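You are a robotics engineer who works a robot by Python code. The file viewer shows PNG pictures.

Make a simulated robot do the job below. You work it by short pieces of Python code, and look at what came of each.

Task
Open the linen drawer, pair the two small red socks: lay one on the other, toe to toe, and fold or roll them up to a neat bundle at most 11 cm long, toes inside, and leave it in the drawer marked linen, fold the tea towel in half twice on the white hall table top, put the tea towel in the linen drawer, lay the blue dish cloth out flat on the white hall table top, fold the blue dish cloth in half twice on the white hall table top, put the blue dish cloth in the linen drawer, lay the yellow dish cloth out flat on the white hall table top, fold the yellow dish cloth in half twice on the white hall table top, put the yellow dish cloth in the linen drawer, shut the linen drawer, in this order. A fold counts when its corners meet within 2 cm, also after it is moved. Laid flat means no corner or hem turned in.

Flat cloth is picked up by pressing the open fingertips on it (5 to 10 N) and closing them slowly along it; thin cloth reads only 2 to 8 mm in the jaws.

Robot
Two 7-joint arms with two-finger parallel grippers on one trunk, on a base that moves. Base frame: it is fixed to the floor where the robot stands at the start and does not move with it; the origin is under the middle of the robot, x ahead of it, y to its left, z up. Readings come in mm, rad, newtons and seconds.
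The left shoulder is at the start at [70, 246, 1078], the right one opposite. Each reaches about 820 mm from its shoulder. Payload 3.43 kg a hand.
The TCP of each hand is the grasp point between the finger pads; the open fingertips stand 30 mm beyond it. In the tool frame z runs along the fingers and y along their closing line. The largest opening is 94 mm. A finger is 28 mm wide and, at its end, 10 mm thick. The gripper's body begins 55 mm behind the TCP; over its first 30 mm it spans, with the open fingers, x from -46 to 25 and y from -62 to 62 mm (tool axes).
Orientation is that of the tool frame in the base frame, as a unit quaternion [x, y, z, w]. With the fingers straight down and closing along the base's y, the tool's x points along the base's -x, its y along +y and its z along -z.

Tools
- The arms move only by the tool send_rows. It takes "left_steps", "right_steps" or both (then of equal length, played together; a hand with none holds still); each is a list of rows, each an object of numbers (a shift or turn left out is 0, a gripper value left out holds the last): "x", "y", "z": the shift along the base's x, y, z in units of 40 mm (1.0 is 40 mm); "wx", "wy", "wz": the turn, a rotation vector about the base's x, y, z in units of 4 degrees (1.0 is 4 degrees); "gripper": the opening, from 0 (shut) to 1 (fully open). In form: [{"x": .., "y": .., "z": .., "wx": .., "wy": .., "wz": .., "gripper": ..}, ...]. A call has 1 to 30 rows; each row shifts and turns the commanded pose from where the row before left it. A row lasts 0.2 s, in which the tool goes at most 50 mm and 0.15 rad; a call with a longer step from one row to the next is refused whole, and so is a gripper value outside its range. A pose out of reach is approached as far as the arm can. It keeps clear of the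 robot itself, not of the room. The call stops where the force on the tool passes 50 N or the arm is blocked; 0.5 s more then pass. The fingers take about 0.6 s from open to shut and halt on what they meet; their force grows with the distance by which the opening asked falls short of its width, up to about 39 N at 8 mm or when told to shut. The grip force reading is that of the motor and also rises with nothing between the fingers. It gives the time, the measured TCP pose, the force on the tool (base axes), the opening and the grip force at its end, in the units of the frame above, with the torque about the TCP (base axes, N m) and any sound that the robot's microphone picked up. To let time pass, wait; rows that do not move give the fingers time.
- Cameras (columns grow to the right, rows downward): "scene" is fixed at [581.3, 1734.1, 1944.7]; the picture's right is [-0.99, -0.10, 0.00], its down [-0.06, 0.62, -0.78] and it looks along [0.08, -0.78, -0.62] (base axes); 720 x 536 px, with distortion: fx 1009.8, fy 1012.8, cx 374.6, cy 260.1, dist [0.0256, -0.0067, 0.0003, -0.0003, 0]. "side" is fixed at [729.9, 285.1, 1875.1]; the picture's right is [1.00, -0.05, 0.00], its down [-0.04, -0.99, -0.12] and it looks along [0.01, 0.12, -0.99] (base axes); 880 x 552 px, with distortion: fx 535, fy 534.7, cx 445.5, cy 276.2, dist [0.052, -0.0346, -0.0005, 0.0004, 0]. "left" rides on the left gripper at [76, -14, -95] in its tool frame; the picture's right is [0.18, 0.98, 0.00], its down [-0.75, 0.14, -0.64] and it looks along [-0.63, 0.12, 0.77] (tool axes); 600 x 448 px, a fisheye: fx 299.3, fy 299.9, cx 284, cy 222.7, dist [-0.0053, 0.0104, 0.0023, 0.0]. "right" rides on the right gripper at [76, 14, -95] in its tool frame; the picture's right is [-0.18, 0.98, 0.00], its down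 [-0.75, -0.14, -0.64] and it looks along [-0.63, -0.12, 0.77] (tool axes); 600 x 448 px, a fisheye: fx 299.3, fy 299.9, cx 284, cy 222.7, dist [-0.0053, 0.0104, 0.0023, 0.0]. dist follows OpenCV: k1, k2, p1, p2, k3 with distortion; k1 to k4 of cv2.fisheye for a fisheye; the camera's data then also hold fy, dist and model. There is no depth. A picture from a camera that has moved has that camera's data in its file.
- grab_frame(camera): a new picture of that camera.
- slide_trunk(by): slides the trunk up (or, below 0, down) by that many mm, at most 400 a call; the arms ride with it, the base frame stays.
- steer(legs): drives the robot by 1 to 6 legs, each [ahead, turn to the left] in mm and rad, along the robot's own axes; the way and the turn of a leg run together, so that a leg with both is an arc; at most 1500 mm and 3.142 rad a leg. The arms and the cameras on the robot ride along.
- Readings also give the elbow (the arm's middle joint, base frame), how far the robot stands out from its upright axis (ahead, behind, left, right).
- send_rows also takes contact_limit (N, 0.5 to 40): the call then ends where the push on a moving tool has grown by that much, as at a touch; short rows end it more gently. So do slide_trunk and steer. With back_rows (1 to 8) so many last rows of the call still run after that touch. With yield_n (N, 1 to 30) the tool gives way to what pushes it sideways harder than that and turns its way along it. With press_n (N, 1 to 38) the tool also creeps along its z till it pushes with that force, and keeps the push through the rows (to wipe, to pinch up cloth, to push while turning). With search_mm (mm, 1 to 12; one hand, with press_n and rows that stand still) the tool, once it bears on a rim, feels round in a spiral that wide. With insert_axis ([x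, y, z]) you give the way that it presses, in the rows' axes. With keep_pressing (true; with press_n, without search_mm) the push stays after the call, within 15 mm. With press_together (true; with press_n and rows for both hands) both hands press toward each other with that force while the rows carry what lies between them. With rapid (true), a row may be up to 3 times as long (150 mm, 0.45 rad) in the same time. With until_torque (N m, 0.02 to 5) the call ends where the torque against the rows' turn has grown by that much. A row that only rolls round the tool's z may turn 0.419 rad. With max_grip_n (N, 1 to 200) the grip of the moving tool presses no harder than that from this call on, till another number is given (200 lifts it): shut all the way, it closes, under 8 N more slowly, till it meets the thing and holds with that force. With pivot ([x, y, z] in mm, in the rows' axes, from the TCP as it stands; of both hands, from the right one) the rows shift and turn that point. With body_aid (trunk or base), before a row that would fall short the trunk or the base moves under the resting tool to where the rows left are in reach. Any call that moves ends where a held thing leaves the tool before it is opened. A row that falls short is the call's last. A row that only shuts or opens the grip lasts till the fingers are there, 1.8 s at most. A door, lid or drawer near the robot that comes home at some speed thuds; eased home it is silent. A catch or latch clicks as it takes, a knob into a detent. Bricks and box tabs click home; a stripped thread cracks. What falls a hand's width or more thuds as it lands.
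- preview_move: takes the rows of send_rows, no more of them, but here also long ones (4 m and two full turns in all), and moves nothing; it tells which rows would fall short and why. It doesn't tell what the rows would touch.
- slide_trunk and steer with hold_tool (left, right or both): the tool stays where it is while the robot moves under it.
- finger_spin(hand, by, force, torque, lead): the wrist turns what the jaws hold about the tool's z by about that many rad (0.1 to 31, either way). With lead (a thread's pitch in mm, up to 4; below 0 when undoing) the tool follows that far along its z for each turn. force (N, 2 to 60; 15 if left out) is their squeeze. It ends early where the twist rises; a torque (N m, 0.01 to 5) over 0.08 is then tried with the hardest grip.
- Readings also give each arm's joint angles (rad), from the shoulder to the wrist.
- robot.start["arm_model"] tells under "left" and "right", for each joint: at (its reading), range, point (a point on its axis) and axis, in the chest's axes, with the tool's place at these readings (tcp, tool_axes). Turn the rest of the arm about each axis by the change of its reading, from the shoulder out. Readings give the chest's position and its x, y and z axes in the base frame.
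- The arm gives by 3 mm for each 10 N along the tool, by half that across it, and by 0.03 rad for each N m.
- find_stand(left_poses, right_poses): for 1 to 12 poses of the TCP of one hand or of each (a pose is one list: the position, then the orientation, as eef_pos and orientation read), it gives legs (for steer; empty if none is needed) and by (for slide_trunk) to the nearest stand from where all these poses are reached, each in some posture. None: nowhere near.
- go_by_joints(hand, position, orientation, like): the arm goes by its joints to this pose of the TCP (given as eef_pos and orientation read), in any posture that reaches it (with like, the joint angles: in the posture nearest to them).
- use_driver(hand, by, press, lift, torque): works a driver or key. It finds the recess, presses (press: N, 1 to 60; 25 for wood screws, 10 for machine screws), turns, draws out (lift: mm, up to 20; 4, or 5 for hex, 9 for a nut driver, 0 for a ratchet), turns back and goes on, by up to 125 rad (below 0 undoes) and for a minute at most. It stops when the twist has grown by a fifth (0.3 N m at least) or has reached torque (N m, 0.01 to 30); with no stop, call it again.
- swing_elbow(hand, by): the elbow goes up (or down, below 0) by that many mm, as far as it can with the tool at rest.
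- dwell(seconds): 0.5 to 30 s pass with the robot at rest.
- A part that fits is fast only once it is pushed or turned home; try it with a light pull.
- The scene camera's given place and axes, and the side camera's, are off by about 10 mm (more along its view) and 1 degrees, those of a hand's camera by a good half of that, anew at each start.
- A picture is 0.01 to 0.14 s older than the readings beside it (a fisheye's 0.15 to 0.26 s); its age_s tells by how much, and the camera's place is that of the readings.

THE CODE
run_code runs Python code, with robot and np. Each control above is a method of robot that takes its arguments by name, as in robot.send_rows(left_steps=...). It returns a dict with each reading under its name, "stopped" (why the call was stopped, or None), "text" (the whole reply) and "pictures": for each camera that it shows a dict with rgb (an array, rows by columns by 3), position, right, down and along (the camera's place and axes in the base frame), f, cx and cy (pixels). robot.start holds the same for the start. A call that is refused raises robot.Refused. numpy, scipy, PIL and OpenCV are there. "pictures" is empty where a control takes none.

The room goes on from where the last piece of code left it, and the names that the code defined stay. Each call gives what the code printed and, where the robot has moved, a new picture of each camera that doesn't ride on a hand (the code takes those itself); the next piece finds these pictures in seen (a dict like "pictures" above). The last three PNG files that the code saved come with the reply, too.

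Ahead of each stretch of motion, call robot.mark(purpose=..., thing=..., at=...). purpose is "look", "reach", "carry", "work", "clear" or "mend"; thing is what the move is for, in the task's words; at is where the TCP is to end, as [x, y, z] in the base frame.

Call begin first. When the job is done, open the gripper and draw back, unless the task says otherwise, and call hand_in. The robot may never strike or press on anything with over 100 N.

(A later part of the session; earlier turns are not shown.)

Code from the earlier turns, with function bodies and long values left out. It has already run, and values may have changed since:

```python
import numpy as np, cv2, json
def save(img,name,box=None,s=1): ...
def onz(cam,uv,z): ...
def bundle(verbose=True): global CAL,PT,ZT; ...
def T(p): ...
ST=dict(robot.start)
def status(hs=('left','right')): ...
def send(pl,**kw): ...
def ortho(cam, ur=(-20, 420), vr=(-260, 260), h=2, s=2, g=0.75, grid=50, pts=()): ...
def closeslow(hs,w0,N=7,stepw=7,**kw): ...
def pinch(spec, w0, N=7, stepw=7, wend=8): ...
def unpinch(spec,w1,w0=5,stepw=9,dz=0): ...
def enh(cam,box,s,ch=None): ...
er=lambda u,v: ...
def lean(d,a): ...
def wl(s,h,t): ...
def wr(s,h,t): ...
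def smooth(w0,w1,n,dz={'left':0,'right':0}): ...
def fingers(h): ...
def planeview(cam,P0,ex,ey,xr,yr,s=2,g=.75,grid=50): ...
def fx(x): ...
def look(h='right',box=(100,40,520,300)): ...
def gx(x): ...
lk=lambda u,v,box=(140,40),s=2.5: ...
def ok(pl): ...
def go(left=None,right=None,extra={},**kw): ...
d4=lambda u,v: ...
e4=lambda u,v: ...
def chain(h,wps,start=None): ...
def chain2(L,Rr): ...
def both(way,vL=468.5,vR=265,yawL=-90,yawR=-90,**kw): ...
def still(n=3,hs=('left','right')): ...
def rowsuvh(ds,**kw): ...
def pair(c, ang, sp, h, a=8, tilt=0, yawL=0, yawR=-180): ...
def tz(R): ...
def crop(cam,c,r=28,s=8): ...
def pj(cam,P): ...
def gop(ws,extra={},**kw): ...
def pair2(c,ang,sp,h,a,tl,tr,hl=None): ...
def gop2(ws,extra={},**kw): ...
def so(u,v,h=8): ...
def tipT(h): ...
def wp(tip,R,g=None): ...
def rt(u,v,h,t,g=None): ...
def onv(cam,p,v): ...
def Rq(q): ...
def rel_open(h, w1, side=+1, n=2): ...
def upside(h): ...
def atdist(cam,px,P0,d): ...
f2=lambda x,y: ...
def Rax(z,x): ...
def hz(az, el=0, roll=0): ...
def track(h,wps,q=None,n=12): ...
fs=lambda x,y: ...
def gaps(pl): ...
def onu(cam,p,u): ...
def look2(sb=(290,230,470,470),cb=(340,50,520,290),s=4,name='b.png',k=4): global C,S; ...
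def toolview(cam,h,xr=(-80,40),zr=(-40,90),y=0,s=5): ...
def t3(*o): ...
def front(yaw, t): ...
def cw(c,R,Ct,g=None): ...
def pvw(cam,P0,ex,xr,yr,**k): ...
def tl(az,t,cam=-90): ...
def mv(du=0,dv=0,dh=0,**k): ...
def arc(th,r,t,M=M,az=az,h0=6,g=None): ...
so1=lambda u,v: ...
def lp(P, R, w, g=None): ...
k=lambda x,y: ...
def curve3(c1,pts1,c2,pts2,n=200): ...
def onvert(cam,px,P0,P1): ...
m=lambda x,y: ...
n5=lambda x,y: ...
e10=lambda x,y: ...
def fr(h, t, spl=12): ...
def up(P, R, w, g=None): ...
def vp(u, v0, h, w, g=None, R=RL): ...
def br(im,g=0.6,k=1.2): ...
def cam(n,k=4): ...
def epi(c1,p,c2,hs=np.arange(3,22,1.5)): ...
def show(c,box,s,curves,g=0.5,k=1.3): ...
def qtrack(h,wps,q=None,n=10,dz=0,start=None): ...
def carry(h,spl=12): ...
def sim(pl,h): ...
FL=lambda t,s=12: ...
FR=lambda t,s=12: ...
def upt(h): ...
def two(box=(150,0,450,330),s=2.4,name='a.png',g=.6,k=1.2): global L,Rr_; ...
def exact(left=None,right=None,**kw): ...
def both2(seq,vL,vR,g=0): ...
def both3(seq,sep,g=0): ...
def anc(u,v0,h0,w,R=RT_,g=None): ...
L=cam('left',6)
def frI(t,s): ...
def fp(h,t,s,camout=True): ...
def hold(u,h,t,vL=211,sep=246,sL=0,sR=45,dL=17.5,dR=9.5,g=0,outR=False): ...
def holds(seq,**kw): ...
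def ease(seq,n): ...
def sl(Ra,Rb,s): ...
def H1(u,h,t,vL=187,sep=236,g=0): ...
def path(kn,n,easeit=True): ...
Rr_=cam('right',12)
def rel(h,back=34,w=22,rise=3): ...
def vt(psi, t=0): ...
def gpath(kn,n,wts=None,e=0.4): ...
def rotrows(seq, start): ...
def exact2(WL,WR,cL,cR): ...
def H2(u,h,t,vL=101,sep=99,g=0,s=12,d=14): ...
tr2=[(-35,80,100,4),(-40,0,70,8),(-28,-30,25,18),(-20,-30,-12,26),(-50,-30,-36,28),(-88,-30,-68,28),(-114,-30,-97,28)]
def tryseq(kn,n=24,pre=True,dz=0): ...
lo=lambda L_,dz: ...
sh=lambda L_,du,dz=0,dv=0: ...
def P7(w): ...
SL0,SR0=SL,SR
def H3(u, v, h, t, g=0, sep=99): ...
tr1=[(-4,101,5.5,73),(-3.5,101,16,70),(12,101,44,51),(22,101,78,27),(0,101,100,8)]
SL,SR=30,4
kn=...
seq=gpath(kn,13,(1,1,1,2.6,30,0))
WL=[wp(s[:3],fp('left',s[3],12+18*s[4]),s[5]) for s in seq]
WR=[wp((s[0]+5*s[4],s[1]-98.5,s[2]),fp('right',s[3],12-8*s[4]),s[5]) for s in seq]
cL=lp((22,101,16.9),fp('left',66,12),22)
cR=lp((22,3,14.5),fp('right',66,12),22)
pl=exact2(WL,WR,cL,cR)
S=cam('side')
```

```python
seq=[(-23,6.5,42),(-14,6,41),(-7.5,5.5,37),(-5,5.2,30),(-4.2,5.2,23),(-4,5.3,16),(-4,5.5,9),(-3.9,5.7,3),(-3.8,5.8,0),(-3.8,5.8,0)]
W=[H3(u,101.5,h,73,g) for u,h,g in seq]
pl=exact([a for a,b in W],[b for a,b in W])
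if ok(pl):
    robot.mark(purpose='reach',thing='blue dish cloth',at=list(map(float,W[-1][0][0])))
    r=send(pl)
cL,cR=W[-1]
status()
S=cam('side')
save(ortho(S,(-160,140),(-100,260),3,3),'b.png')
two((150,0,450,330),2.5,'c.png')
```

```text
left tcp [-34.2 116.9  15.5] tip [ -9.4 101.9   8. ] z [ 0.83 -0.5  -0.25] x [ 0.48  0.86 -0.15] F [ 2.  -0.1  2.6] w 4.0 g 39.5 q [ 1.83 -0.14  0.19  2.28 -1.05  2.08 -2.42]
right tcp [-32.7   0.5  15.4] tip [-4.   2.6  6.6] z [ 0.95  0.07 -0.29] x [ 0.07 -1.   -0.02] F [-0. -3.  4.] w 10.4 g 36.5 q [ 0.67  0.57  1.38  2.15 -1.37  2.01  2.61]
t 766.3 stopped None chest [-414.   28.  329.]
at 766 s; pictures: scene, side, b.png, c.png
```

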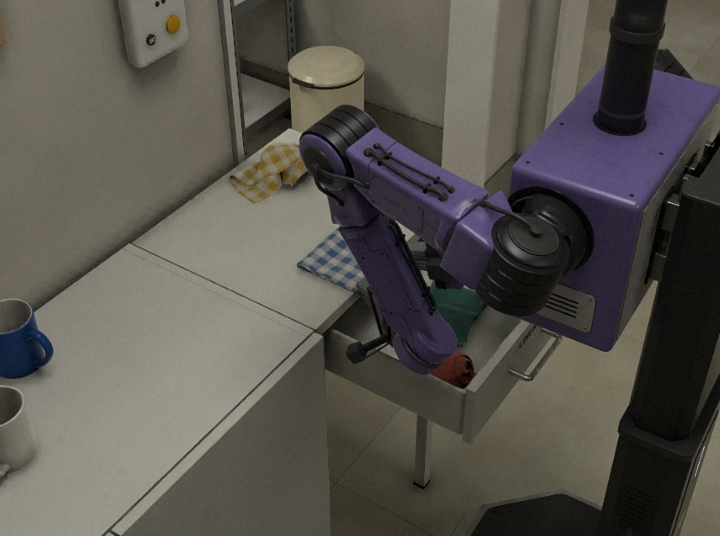

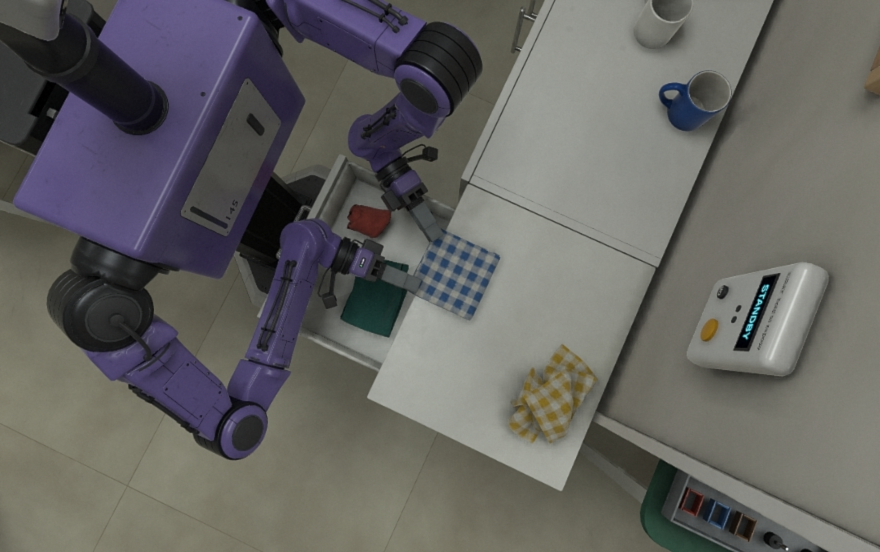

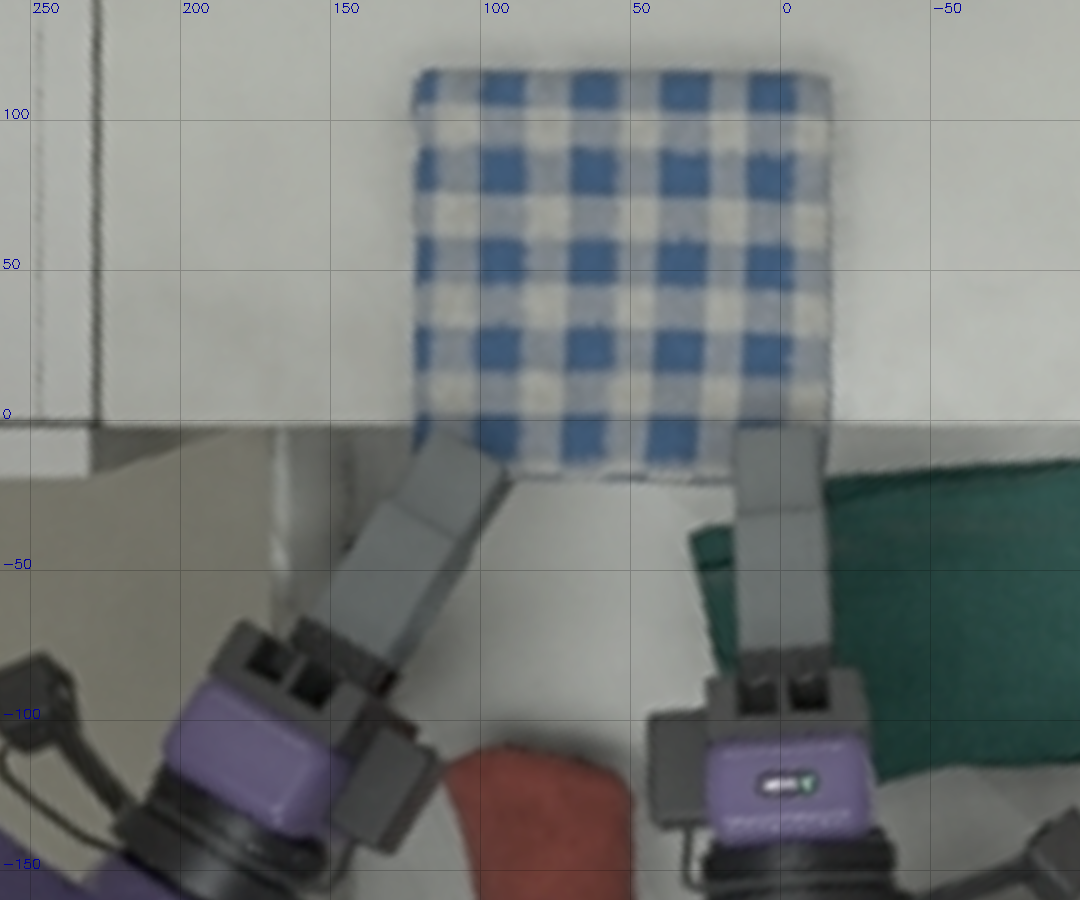

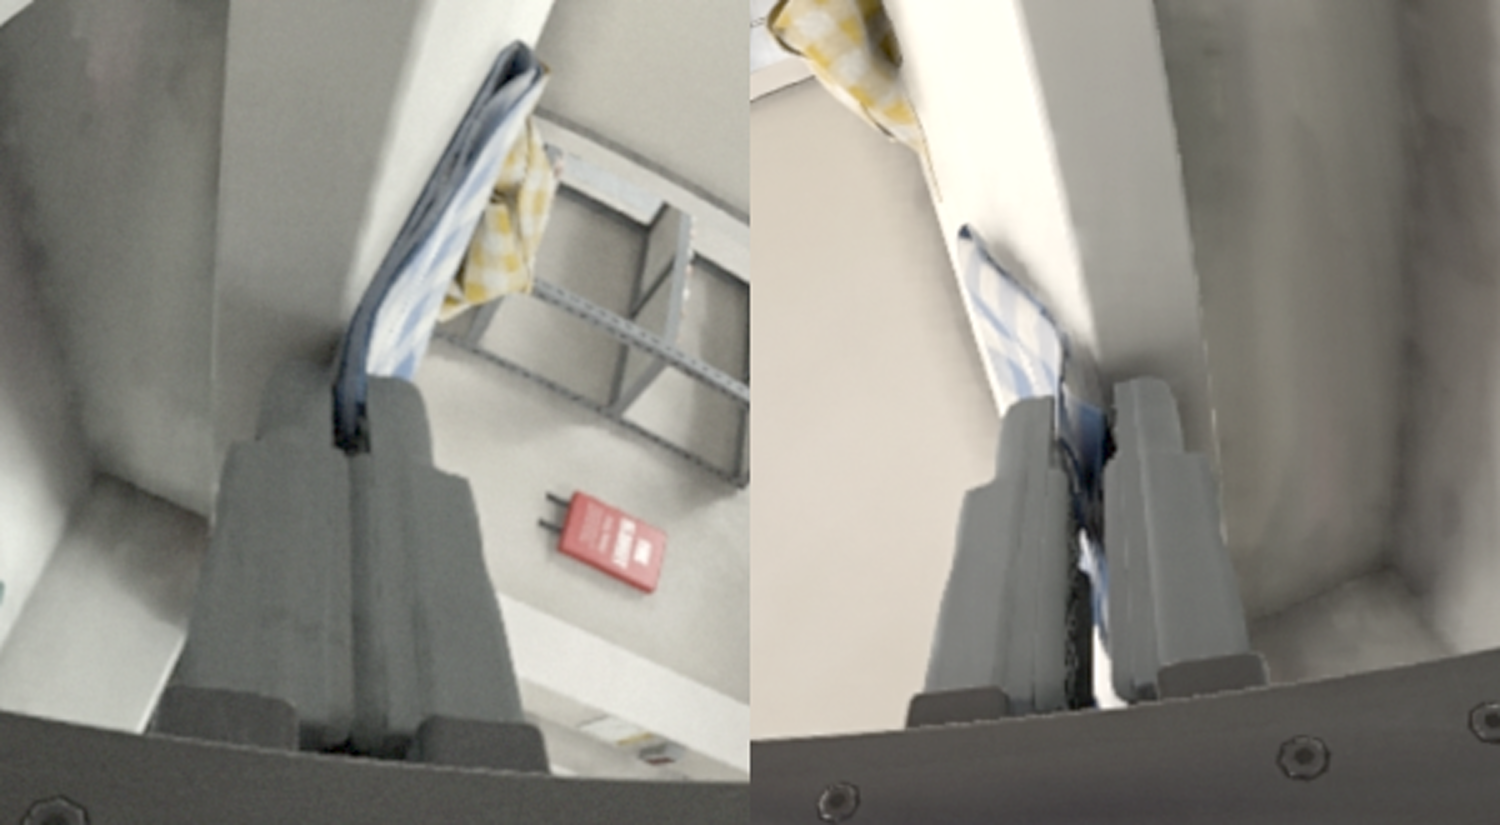

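```python
r=robot.grab_frame('right');print(r['text'][:300])
Rr_=cam('right',8)
save(br(Rr_['rgb'],.55,1.25),'a.png',box=(240,120,340,240),s=8)
print({k:v for k,v in ST.items() if 'grip' in k or 'grasp' in k})
```

```text
Traceback (most recent call last):
  File "code337", line 1, in <module>
    r=robot.grab_frame('right');print(r['text'][:300])
TypeError: Robot.__getattr__.<locals>.call() takes 0 positional arguments but 1 was given
at 766 s; pictures: none, as the robot has not moved
```

```python
r=robot.grab_frame(camera='right');print(r['text'][:600])
Rr_=cam('right',8)
save(br(Rr_['rgb'],.55,1.25),'a.png',box=(240,120,340,240),s=8)
```

```text
taken
at 766 s; pictures: a.png
```

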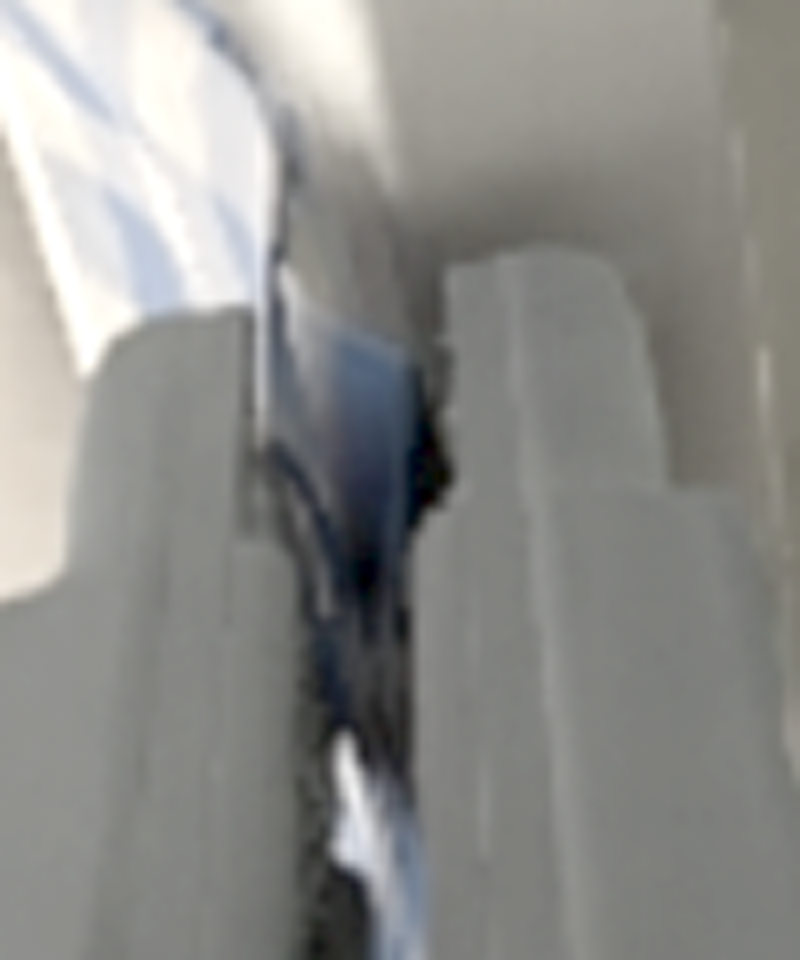

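```python
Rg=fp('right',73,SR)
WR=[wp((u,v,h),Rg,g) for u,v,h,g in [(-4.2,2.6,5.8,20),(-4.6,3.5,5.6,25),(-4.8,7,5.6,25),(-4.6,10.5,5.5,23),(-4.2,11,5.5,16),(-4,11,5.6,9),(-3.9,11,5.8,3),(-3.8,11,5.9,0),(-3.8,11,5.9,0)]]
pl=exact2(None,WR,None,cR)
if ok(pl):
    robot.mark(purpose='mend',thing='blue dish cloth',at=list(map(float,WR[-1][0])))
    r=send(pl)
cR=WR[-1]
status()
two((200,50,400,280),3.6,'c.png')
```

```text
left tcp [-34.2 116.9  15.5] tip [ -9.4 101.9   8. ] z [ 0.83 -0.5  -0.25] x [ 0.48  0.86 -0.15] F [ 2.2 -0.2  2.6] w 4.0 g 39.2 q [ 1.83 -0.14  0.19  2.28 -1.05  2.08 -2.42]
right tcp [-33.    9.4  15.3] tip [-4.4 11.7  6.4] z [ 0.95  0.08 -0.29] x [ 0.07 -1.   -0.02] F [ 0.5 -3.3  4.9] w 4.3 g 39.1 q [ 0.67  0.54  1.38  2.14 -1.37  2.02  2.59]
t 774.4 stopped None chest [-414.   28.  329.]
at 774 s; pictures: scene, side, c.png
```

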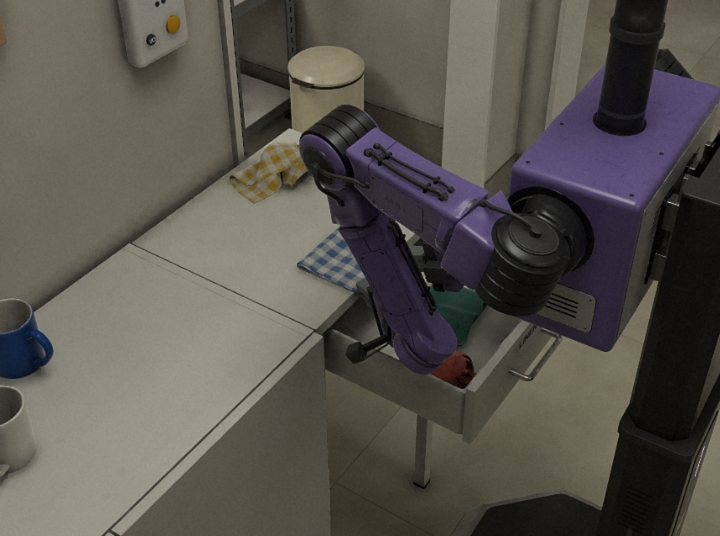

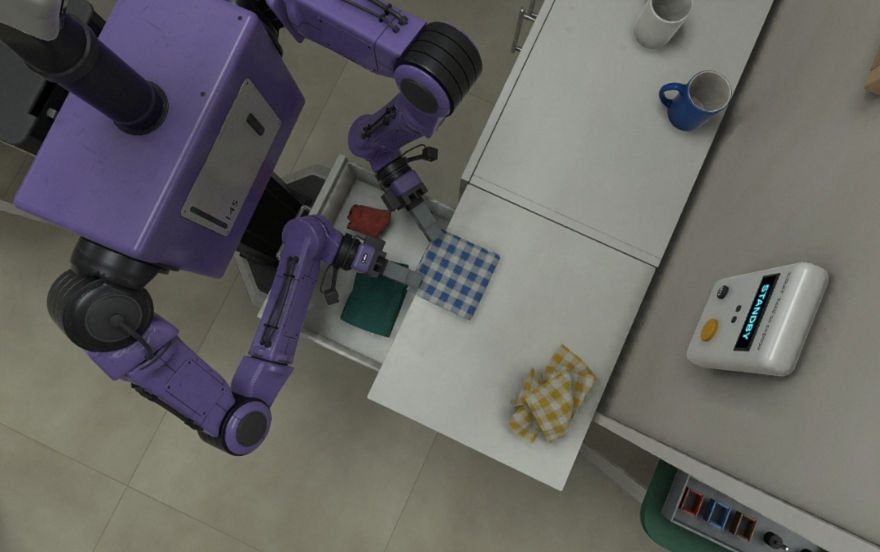

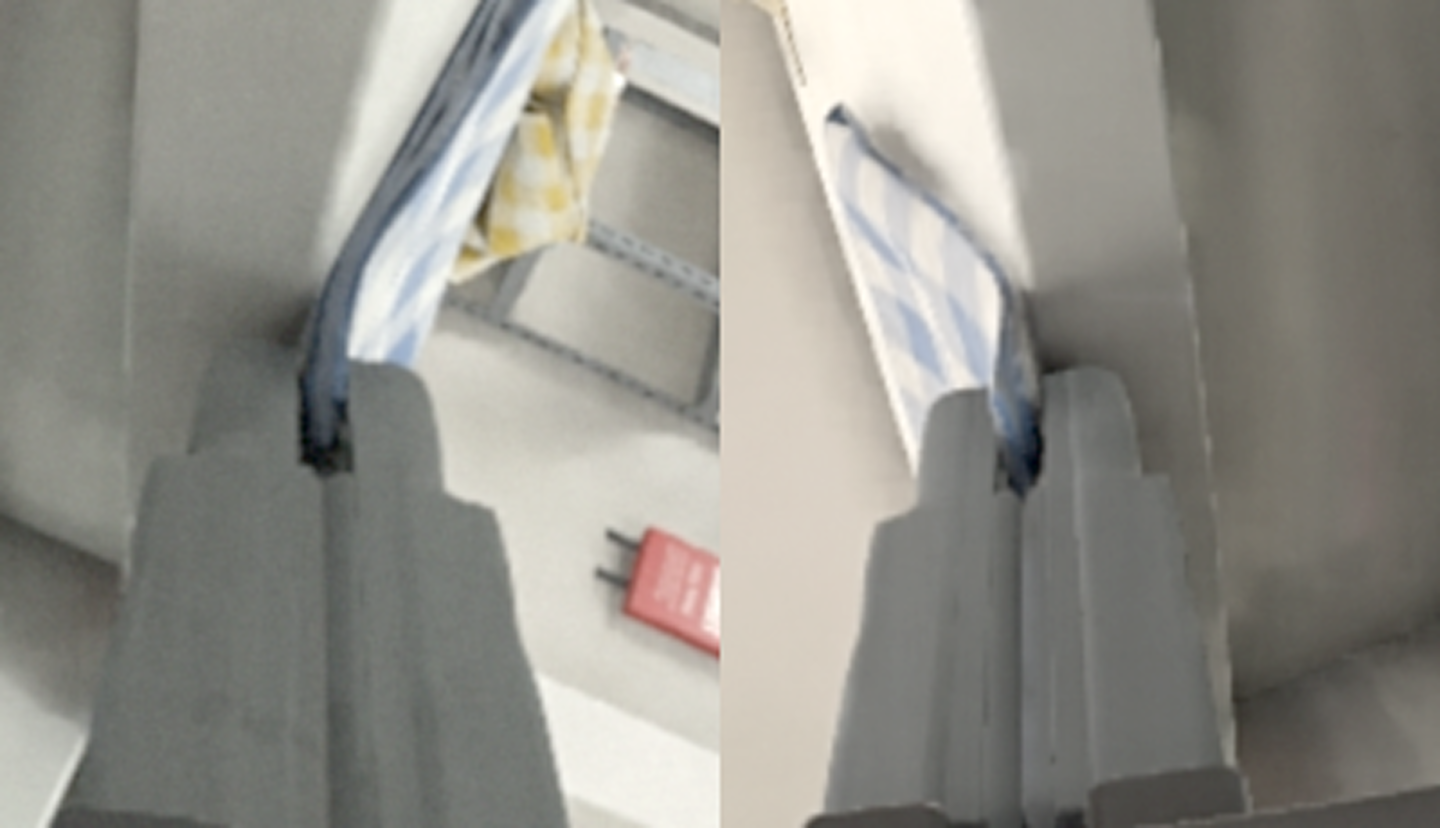

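```python
SEP=90.5
k1=[(-3.8,101.5,5.8,73),(-3.5,101.5,17,70),(12,101.5,46,51),(22,101.5,82,27),(4,101.5,114,9),(-30,95,124,4),(-42,50,104,5),(-40,-8,66,10),(-30,-30,28,19)]
seq=gpath(k1,29,(1,1,1,2.6),e=0.3)
W=[H3(*s,sep=SEP) for s in seq]
W2=[H3(*s,sep=SEP) for s in tr2[3:]]
pl=exact2([a for a,b in W],[b for a,b in W],cL,cR);print(gaps(pl).min())
print(chain2([a for a,b in W[1::2]+[W[-1]]+W2],[b for a,b in W[1::2]+[W[-1]]+W2]))
if ok(pl):
    robot.mark(purpose='carry',thing='blue dish cloth',at=list(map(float,W[-1][0][0])))
    r=send(pl)
status()
S=cam('side');C=cam('scene')
save(C['rgb'],'a.png',box=(300,170,560,400),s=4)
two((100,0,500,330),1.9,'c.png')
```

```text
94.0
every row is in reach
left tcp [-39.8 -14.4  58.4] tip [-31.5 -29.6  33.9] z [ 0.28 -0.51 -0.82] x [ 0.17  0.86 -0.48] F [-0.3 -0.3 -1.3] w 4.0 g 38.9 q [ 2.39 -0.18  0.61  2.18 -0.25  0.33 -1.11]
right tcp [ -39.5 -121.9   56.7] tip [ -29.8 -119.7   28.3] z [ 0.32  0.07 -0.94] x [ 0.02 -1.   -0.07] F [-0.5  0.4  0.6] w 4.3 g 38.9 q [0.56 1.02 2.2  2.48 0.13 1.92 2.19]
t 780.8 stopped None chest [-413.   28.  328.]
at 781 s; pictures: scene, side, a.png, c.png
```

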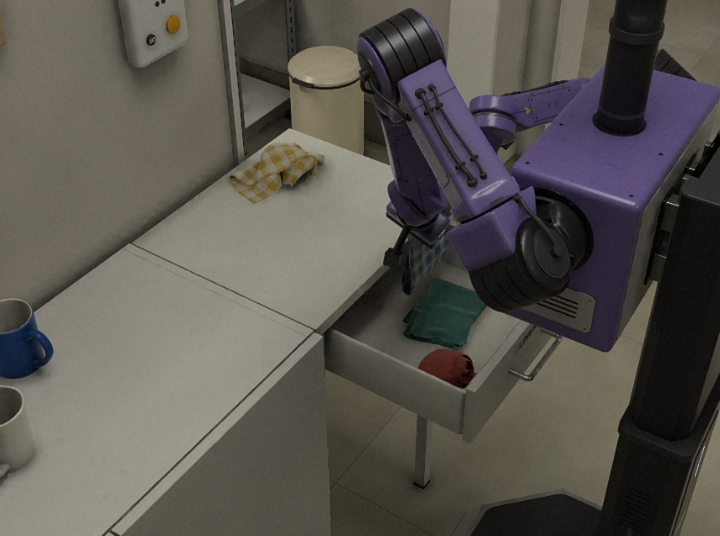

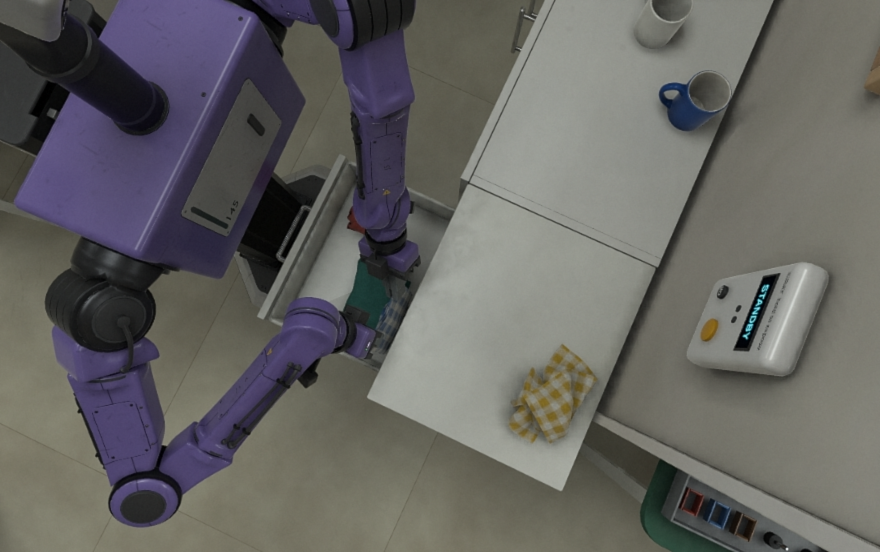

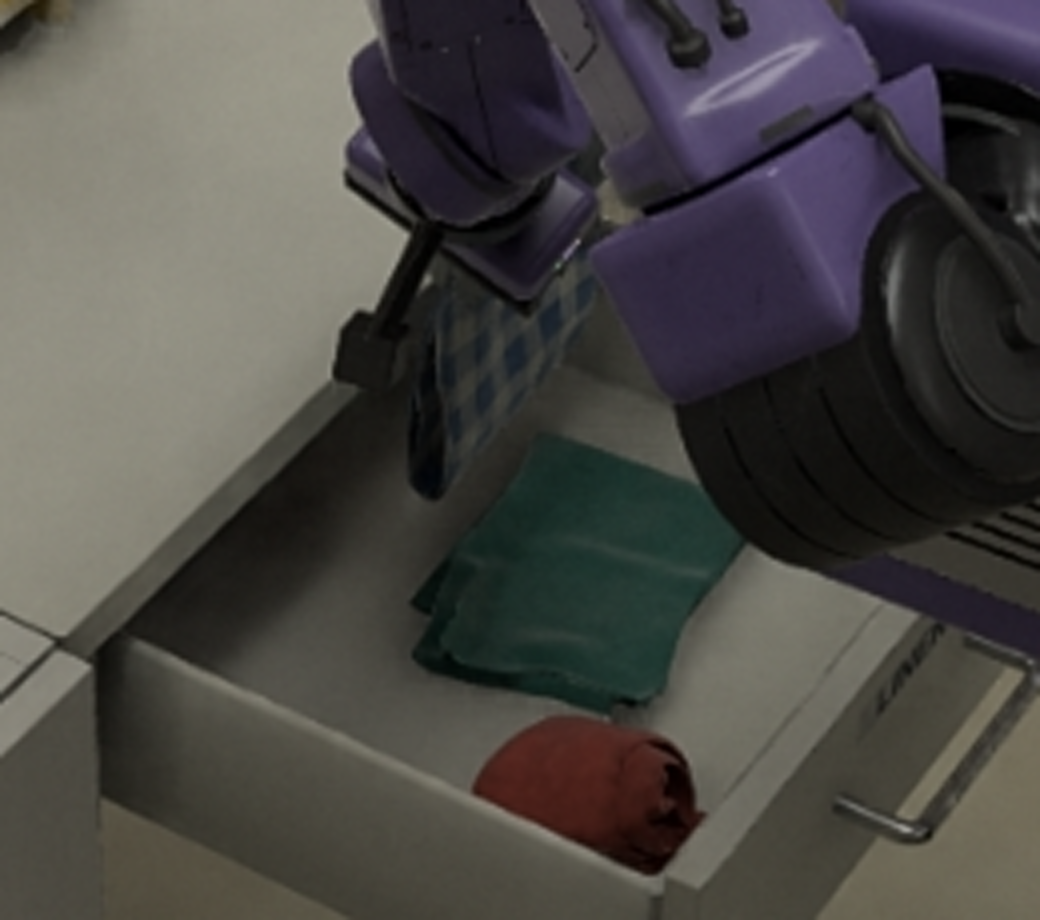

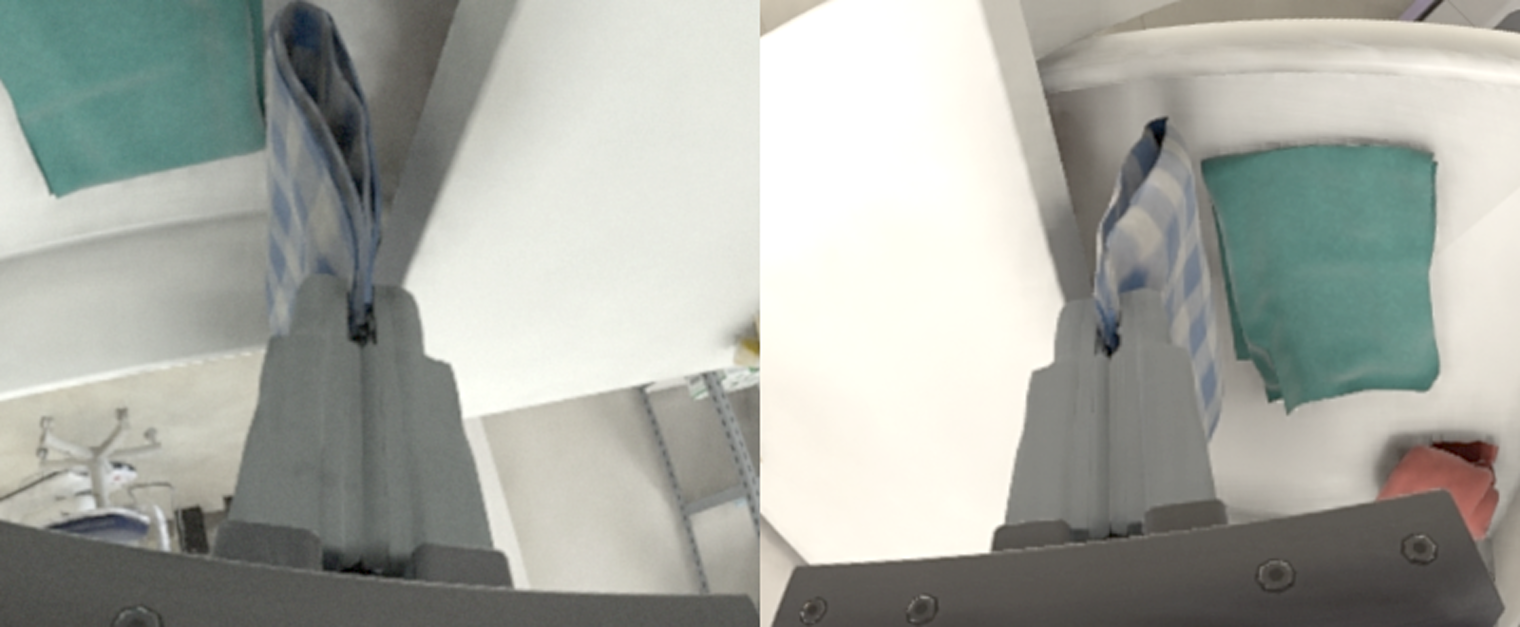

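```python
print('bottom L',onv(L,(100+300/1.9,2/1.9),-9.5),'R',onv(Rr_,(100+(1163-760)/1.9,118/1.9),-147))
for p in [(1203,160),(1436,153),(1438,385),(1288,412),(1237,358)]:
    print(p,T(np.array(onz(Rr_,(100+(p[0]-760)/1.9,p[1]/1.9),ZT-122))).round())
print(t3((L,(100+56/1.9,196/1.9)),(Rr_,(100+(1436-760)/1.9,153/1.9))), t3((L,(100+265/1.9,150/1.9)),(Rr_,(100+(1203-760)/1.9,160/1.9))))
def clear3(w,h):
    p,R=w[0],w[1]
    pts={'bodyU':[(x,y,z) for x in(-46,25) for y in(-62,62) for z in(-55,-85)],'cam':[(76,-14 if h=='left' else 14,-95)]}
    return [T(p+R@np.array(q)).round() for q in pts['bodyU']+pts['cam']]
for s in [(-18,-30,-6,28),(-114,-30,-97,28)]:
    a,b=H3(*s,sep=SEP);print(s);print(np.array(clear3(a,'left')).T);print(np.array(clear3(b,'right')).T)
```

```text
bottom L [-23.5  -9.5 -79.5] R [ -18.7 -147.   -88.7]
(1203, 160) [ -26. -116. -122.]
(1436, 153) [-136. -123. -122.]
(1438, 385) [-157.   14. -122.]
(1288, 412) [ -66.   47. -122.]
(1237, 358) [ -34.    6. -122.]
(array([-134.2, -124.3, -118.4]), array([0.9, 0.9])) (array([ -25.8, -116.5, -119.7]), array([0.5, 0.5]))
(-18, -30, -6, 28)
[[-121. -133.  -11.  -24. -104. -116.    5.   -7.  -66.]
 [ -27.  -12.  -27.  -12.   34.   49.   34.   49.   98.]
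 [  56.   78.  114.  137.   24.   47.   82.  105.   55.]]
[[  -5.  -19. -114. -128.   -2.  -16. -112. -126.  -86.]
 [ -81.  -83.  -81.  -83. -151. -153. -151. -153. -205.]
 [ 101.  127.   43.   69.   96.  123.   38.   65.   93.]]
(-114, -30, -97, 28)
[[-217. -229. -107. -120. -200. -212.  -91. -103. -162.]
 [ -27.  -12.  -27.  -12.   34.   49.   34.   49.   98.]
 [ -35.  -13.   23.   46.  -67.  -44.   -9.   14.  -36.]]
[[-101. -115. -210. -224.  -98. -112. -208. -222. -182.]
 [ -81.  -83.  -81.  -83. -151. -153. -151. -153. -205.]
 [  10.   36.  -48.  -22.    5.   32.  -53.  -26.    2.]]
at 781 s; pictures: none, as the robot has not moved
```

```python
k2=[(-30,-30,28,19),(-22,-30,2,25),(-22,-30,-14,27),(-50,-30,-32,28),(-84,-30,-61,28),(-104,-30,-85,29),(-113,-30,-98,30)]
seq=gpath(k2,18,(1,1,1,2.6),e=0.4)
W=[H3(*s,sep=SEP) for s in seq]
pl=exact([a for a,b in W],[b for a,b in W])
if ok(pl):
    robot.mark(purpose='carry',thing='blue dish cloth',at=list(map(float,W[-1][0][0])))
    r=send(pl)
status()
S=cam('side');C=cam('scene')
save(C['rgb'],'a.png',box=(300,170,560,400),s=4)
two((100,0,500,330),1.9,'c.png')
```

```text
left tcp [-129.6  -15.8  -70.5] tip [-116.6  -30.7  -93.1] z [ 0.43 -0.49 -0.75] x [ 0.24  0.87 -0.43] F [ 0.6 -0.5 -1.1] w 4.0 g 39.2 q [ 1.74 -0.26  0.56  2.14 -0.22  1.15 -1.94]
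right tcp [-127.4 -122.7  -71.8] tip [-112.4 -120.7  -97.7] z [ 0.5   0.07 -0.86] x [ 0.03 -1.   -0.06] F [0.  0.  1.4] w 4.3 g 38.6 q [ 0.12  1.07  1.89  2.44 -0.56  1.52  2.6 ]
t 785.0 stopped None chest [-413.   28.  330.]
at 785 s; pictures: scene, side, a.png, c.png
```

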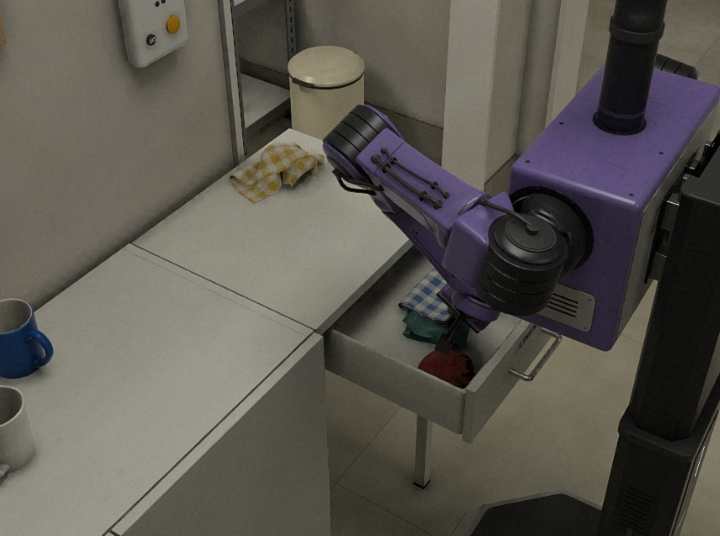

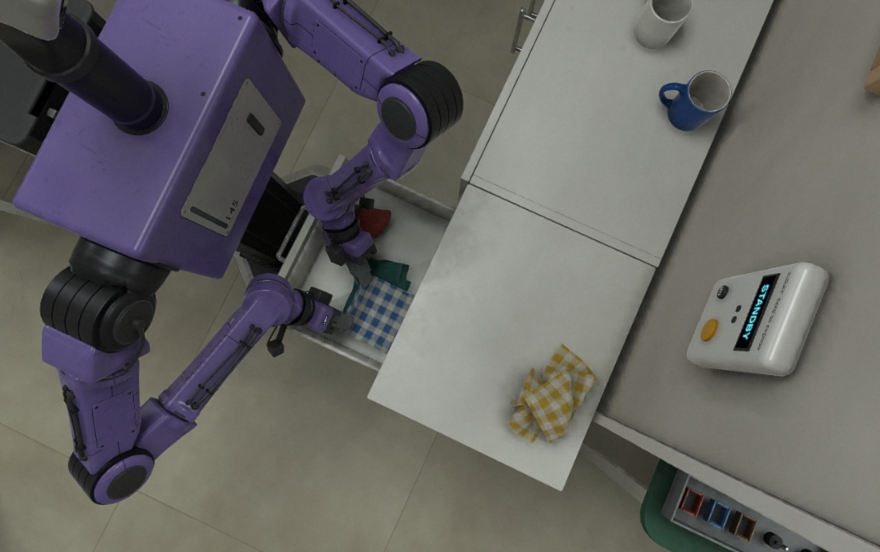

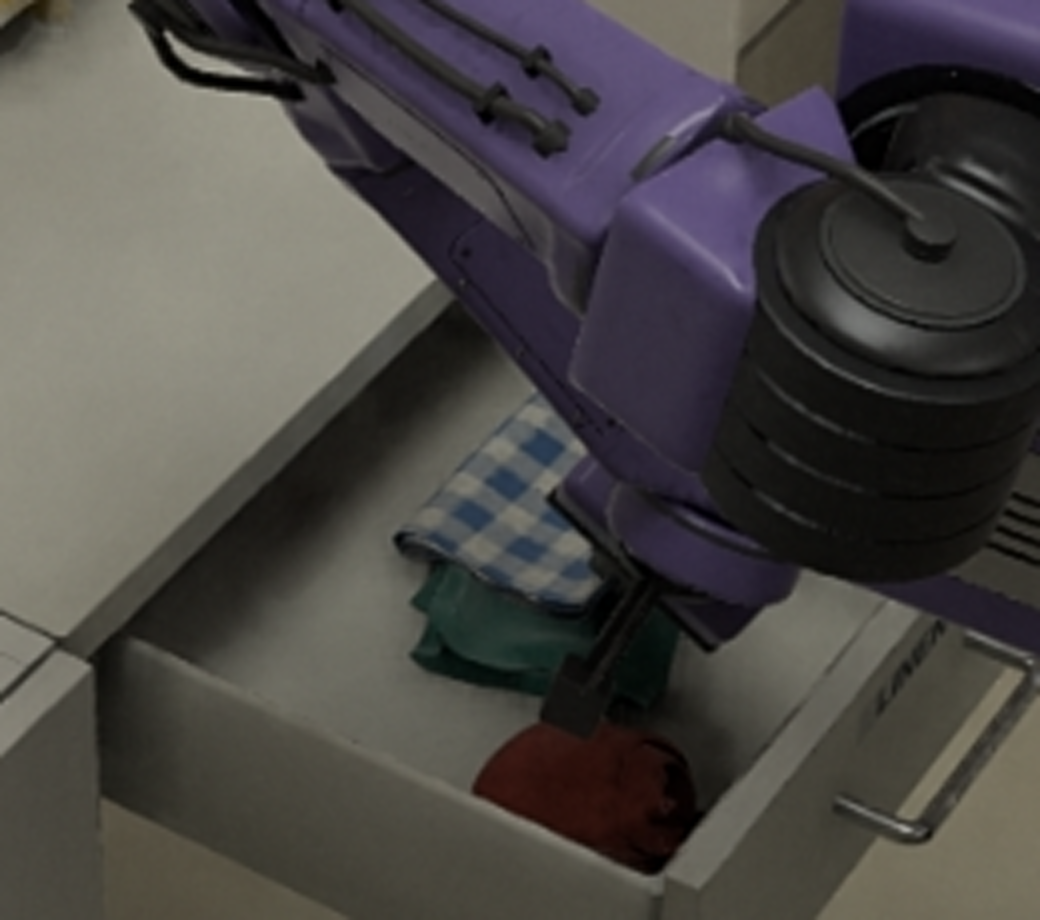

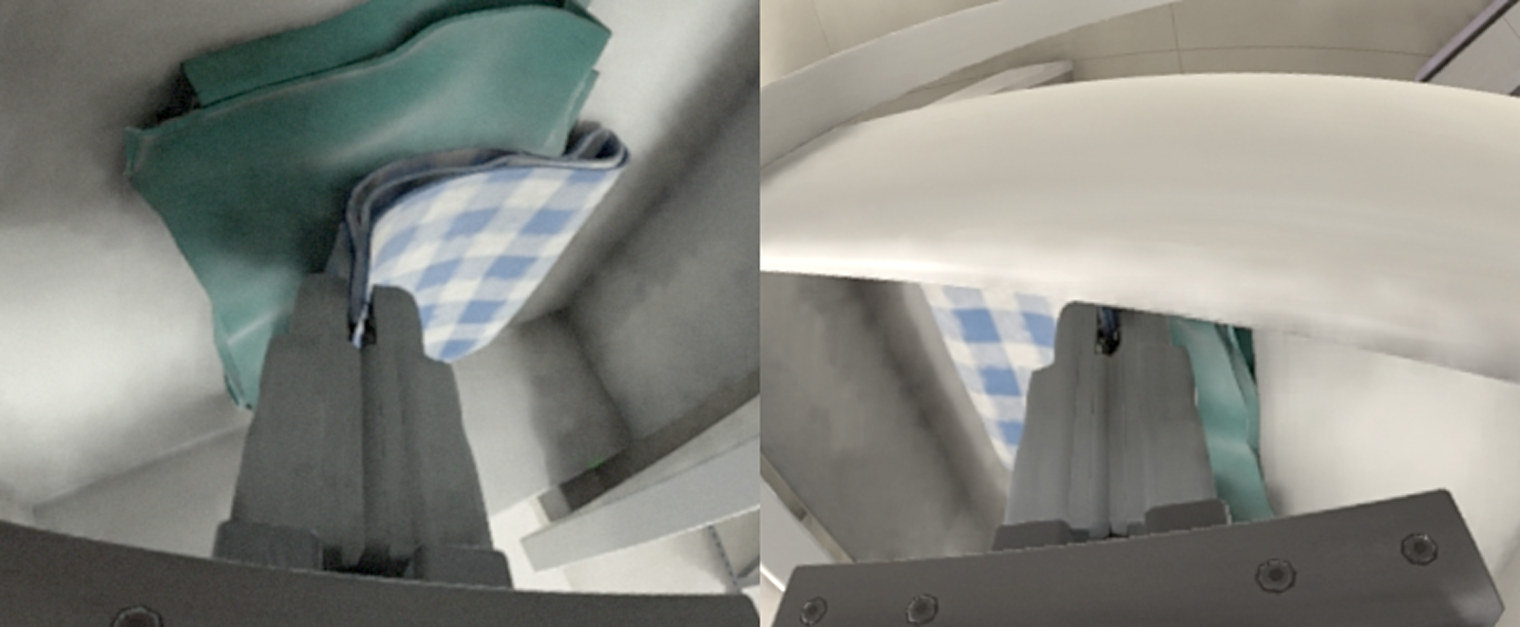

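```python
seq=[(-113.5,-98,30,11),(-115,-97,29,20),(-117,-95,27,29),(-120,-91,24.5,35),(-123,-84,21,36),(-124,-73,18,36),(-122,-58,15,36),(-118,-42,13,36)]
W=[H3(u,-30,h,t,g,sep=SEP) for u,h,t,g in seq]
pl=exact([a for a,b in W],[b for a,b in W])
if ok(pl):
    robot.mark(purpose='clear',thing='blue dish cloth',at=list(map(float,W[-1][0][0])))
    r=send(pl)
status()
S=cam('side');C=cam('scene')
save(C['rgb'],'a.png',box=(370,240,510,380),s=7)
two((50,0,500,330),1.7,'c.png')
```

```text
8 rows: right hand would fall short: row 7, 8 (row 7: joint 4 at its end (1 is at the shoulder); short by 16.0 mm and 0.052 rad; the last pose is in reach with the trunk moved by 50.0 mm; with body_aid the robot looks for a place from which the rows are in reach)
left tcp [-129.6  -15.8  -70.5] tip [-116.6  -30.7  -93.1] z [ 0.43 -0.49 -0.75] x [ 0.24  0.87 -0.43] F [ 0.6 -0.5 -1.1] w 4.0 g 39.2 q [ 1.74 -0.26  0.56  2.14 -0.22  1.15 -1.94]
right tcp [-127.4 -122.7  -71.8] tip [-112.4 -120.7  -97.7] z [ 0.5   0.07 -0.86] x [ 0.03 -1.   -0.06] F [0.  0.  1.4] w 4.3 g 38.6 q [ 0.12  1.07  1.89  2.44 -0.56  1.52  2.6 ]
t 785.0 stopped None chest [-413.   28.  330.]
at 785 s; pictures: scene, side, a.png, c.png
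```

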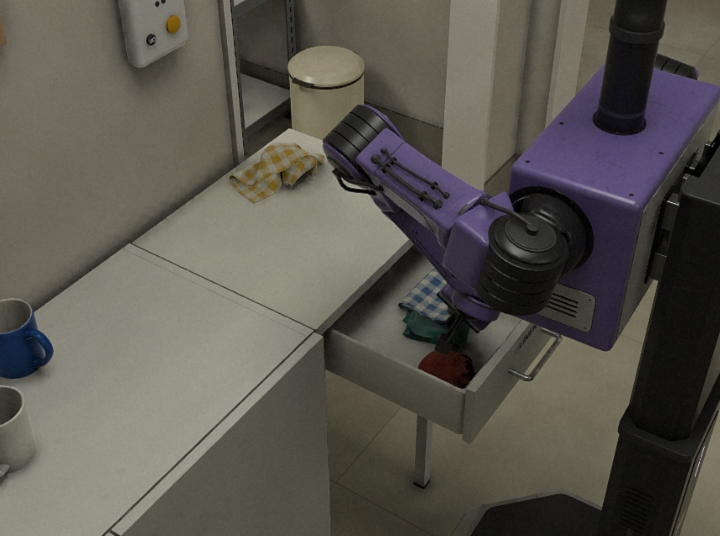

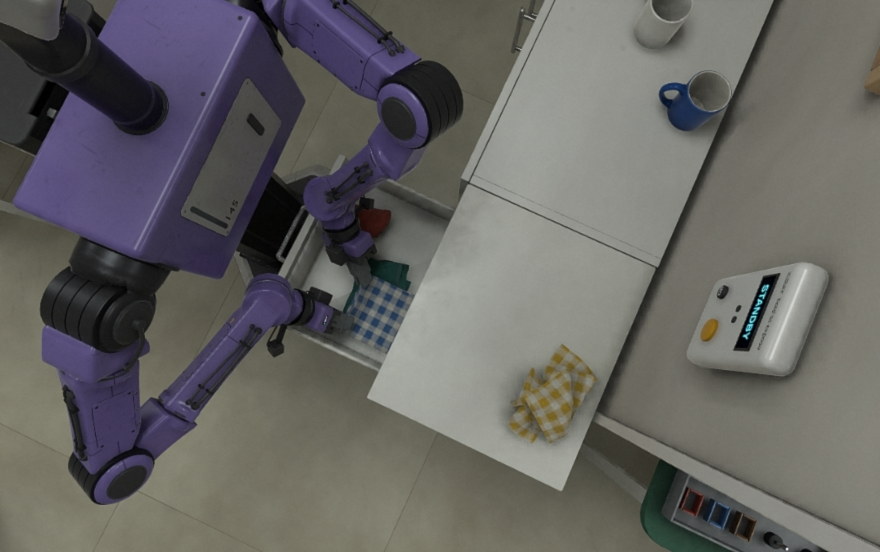

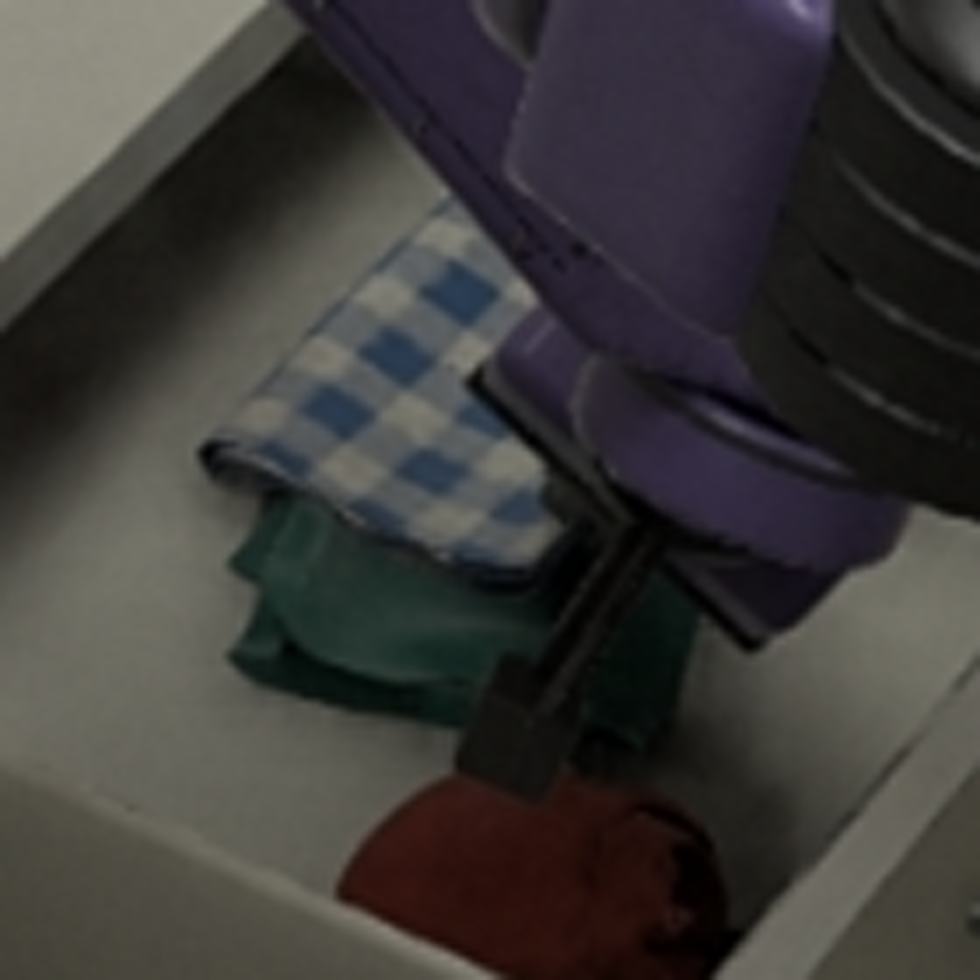

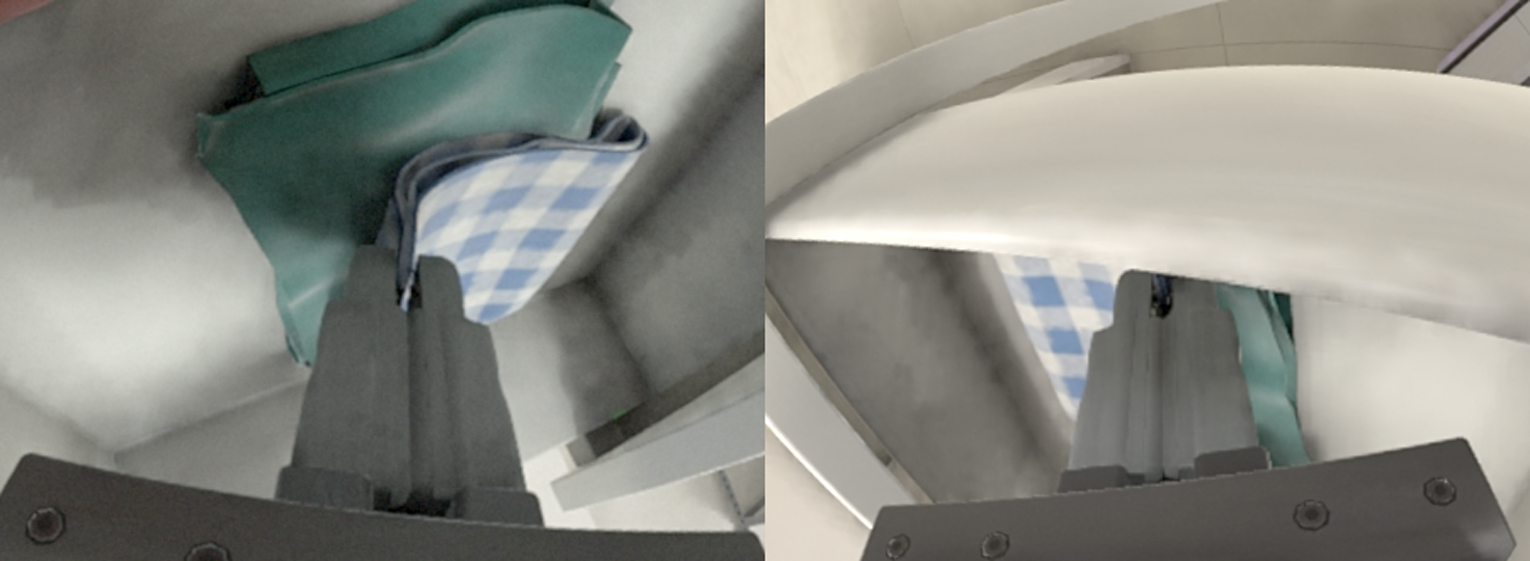

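```python
seq=[(-113.5,-98,30,11),(-115,-97,29,20),(-117,-95,27,29),(-120,-91,24,35),(-123,-85,20,36),(-124,-76,15,36),(-120,-65,9.5,36),(-112,-53,4,36)]
W=[H3(u,-30,h,t,g,sep=SEP) for u,h,t,g in seq]
pl=exact([a for a,b in W],[b for a,b in W])
if ok(pl):
    robot.mark(purpose='clear',thing='blue dish cloth',at=list(map(float,W[-1][0][0])))
    r=send(pl)
status()
S=cam('side');C=cam('scene')
save(C['rgb'],'a.png',box=(370,240,510,380),s=7)
two((50,0,500,330),1.7,'c.png')
```

```text
left tcp [-113.8  -14.8  -21.1] tip [-111.8  -29.7  -47.1] z [ 0.07 -0.5  -0.86] x [ 0.04  0.87 -0.5 ] F [ 0.3 -0.3 -1. ] w 34.9 g 0.1 q [ 1.96 -0.    0.67  2.14  0.3   0.36 -1.87]
right tcp [-115.1 -123.2  -23.3] tip [-113.1 -120.9  -53.2] z [ 0.07  0.08 -0.99] x [ 0.01 -1.   -0.08] F [ 0.1 -0.   0. ] w 35.3 g 0.1 q [0.39 1.05 2.07 2.43 0.2  1.8  2.27]
t 787.2 stopped None chest [-413.   28.  330.]
at 787 s; pictures: scene, side, a.png, c.png
```

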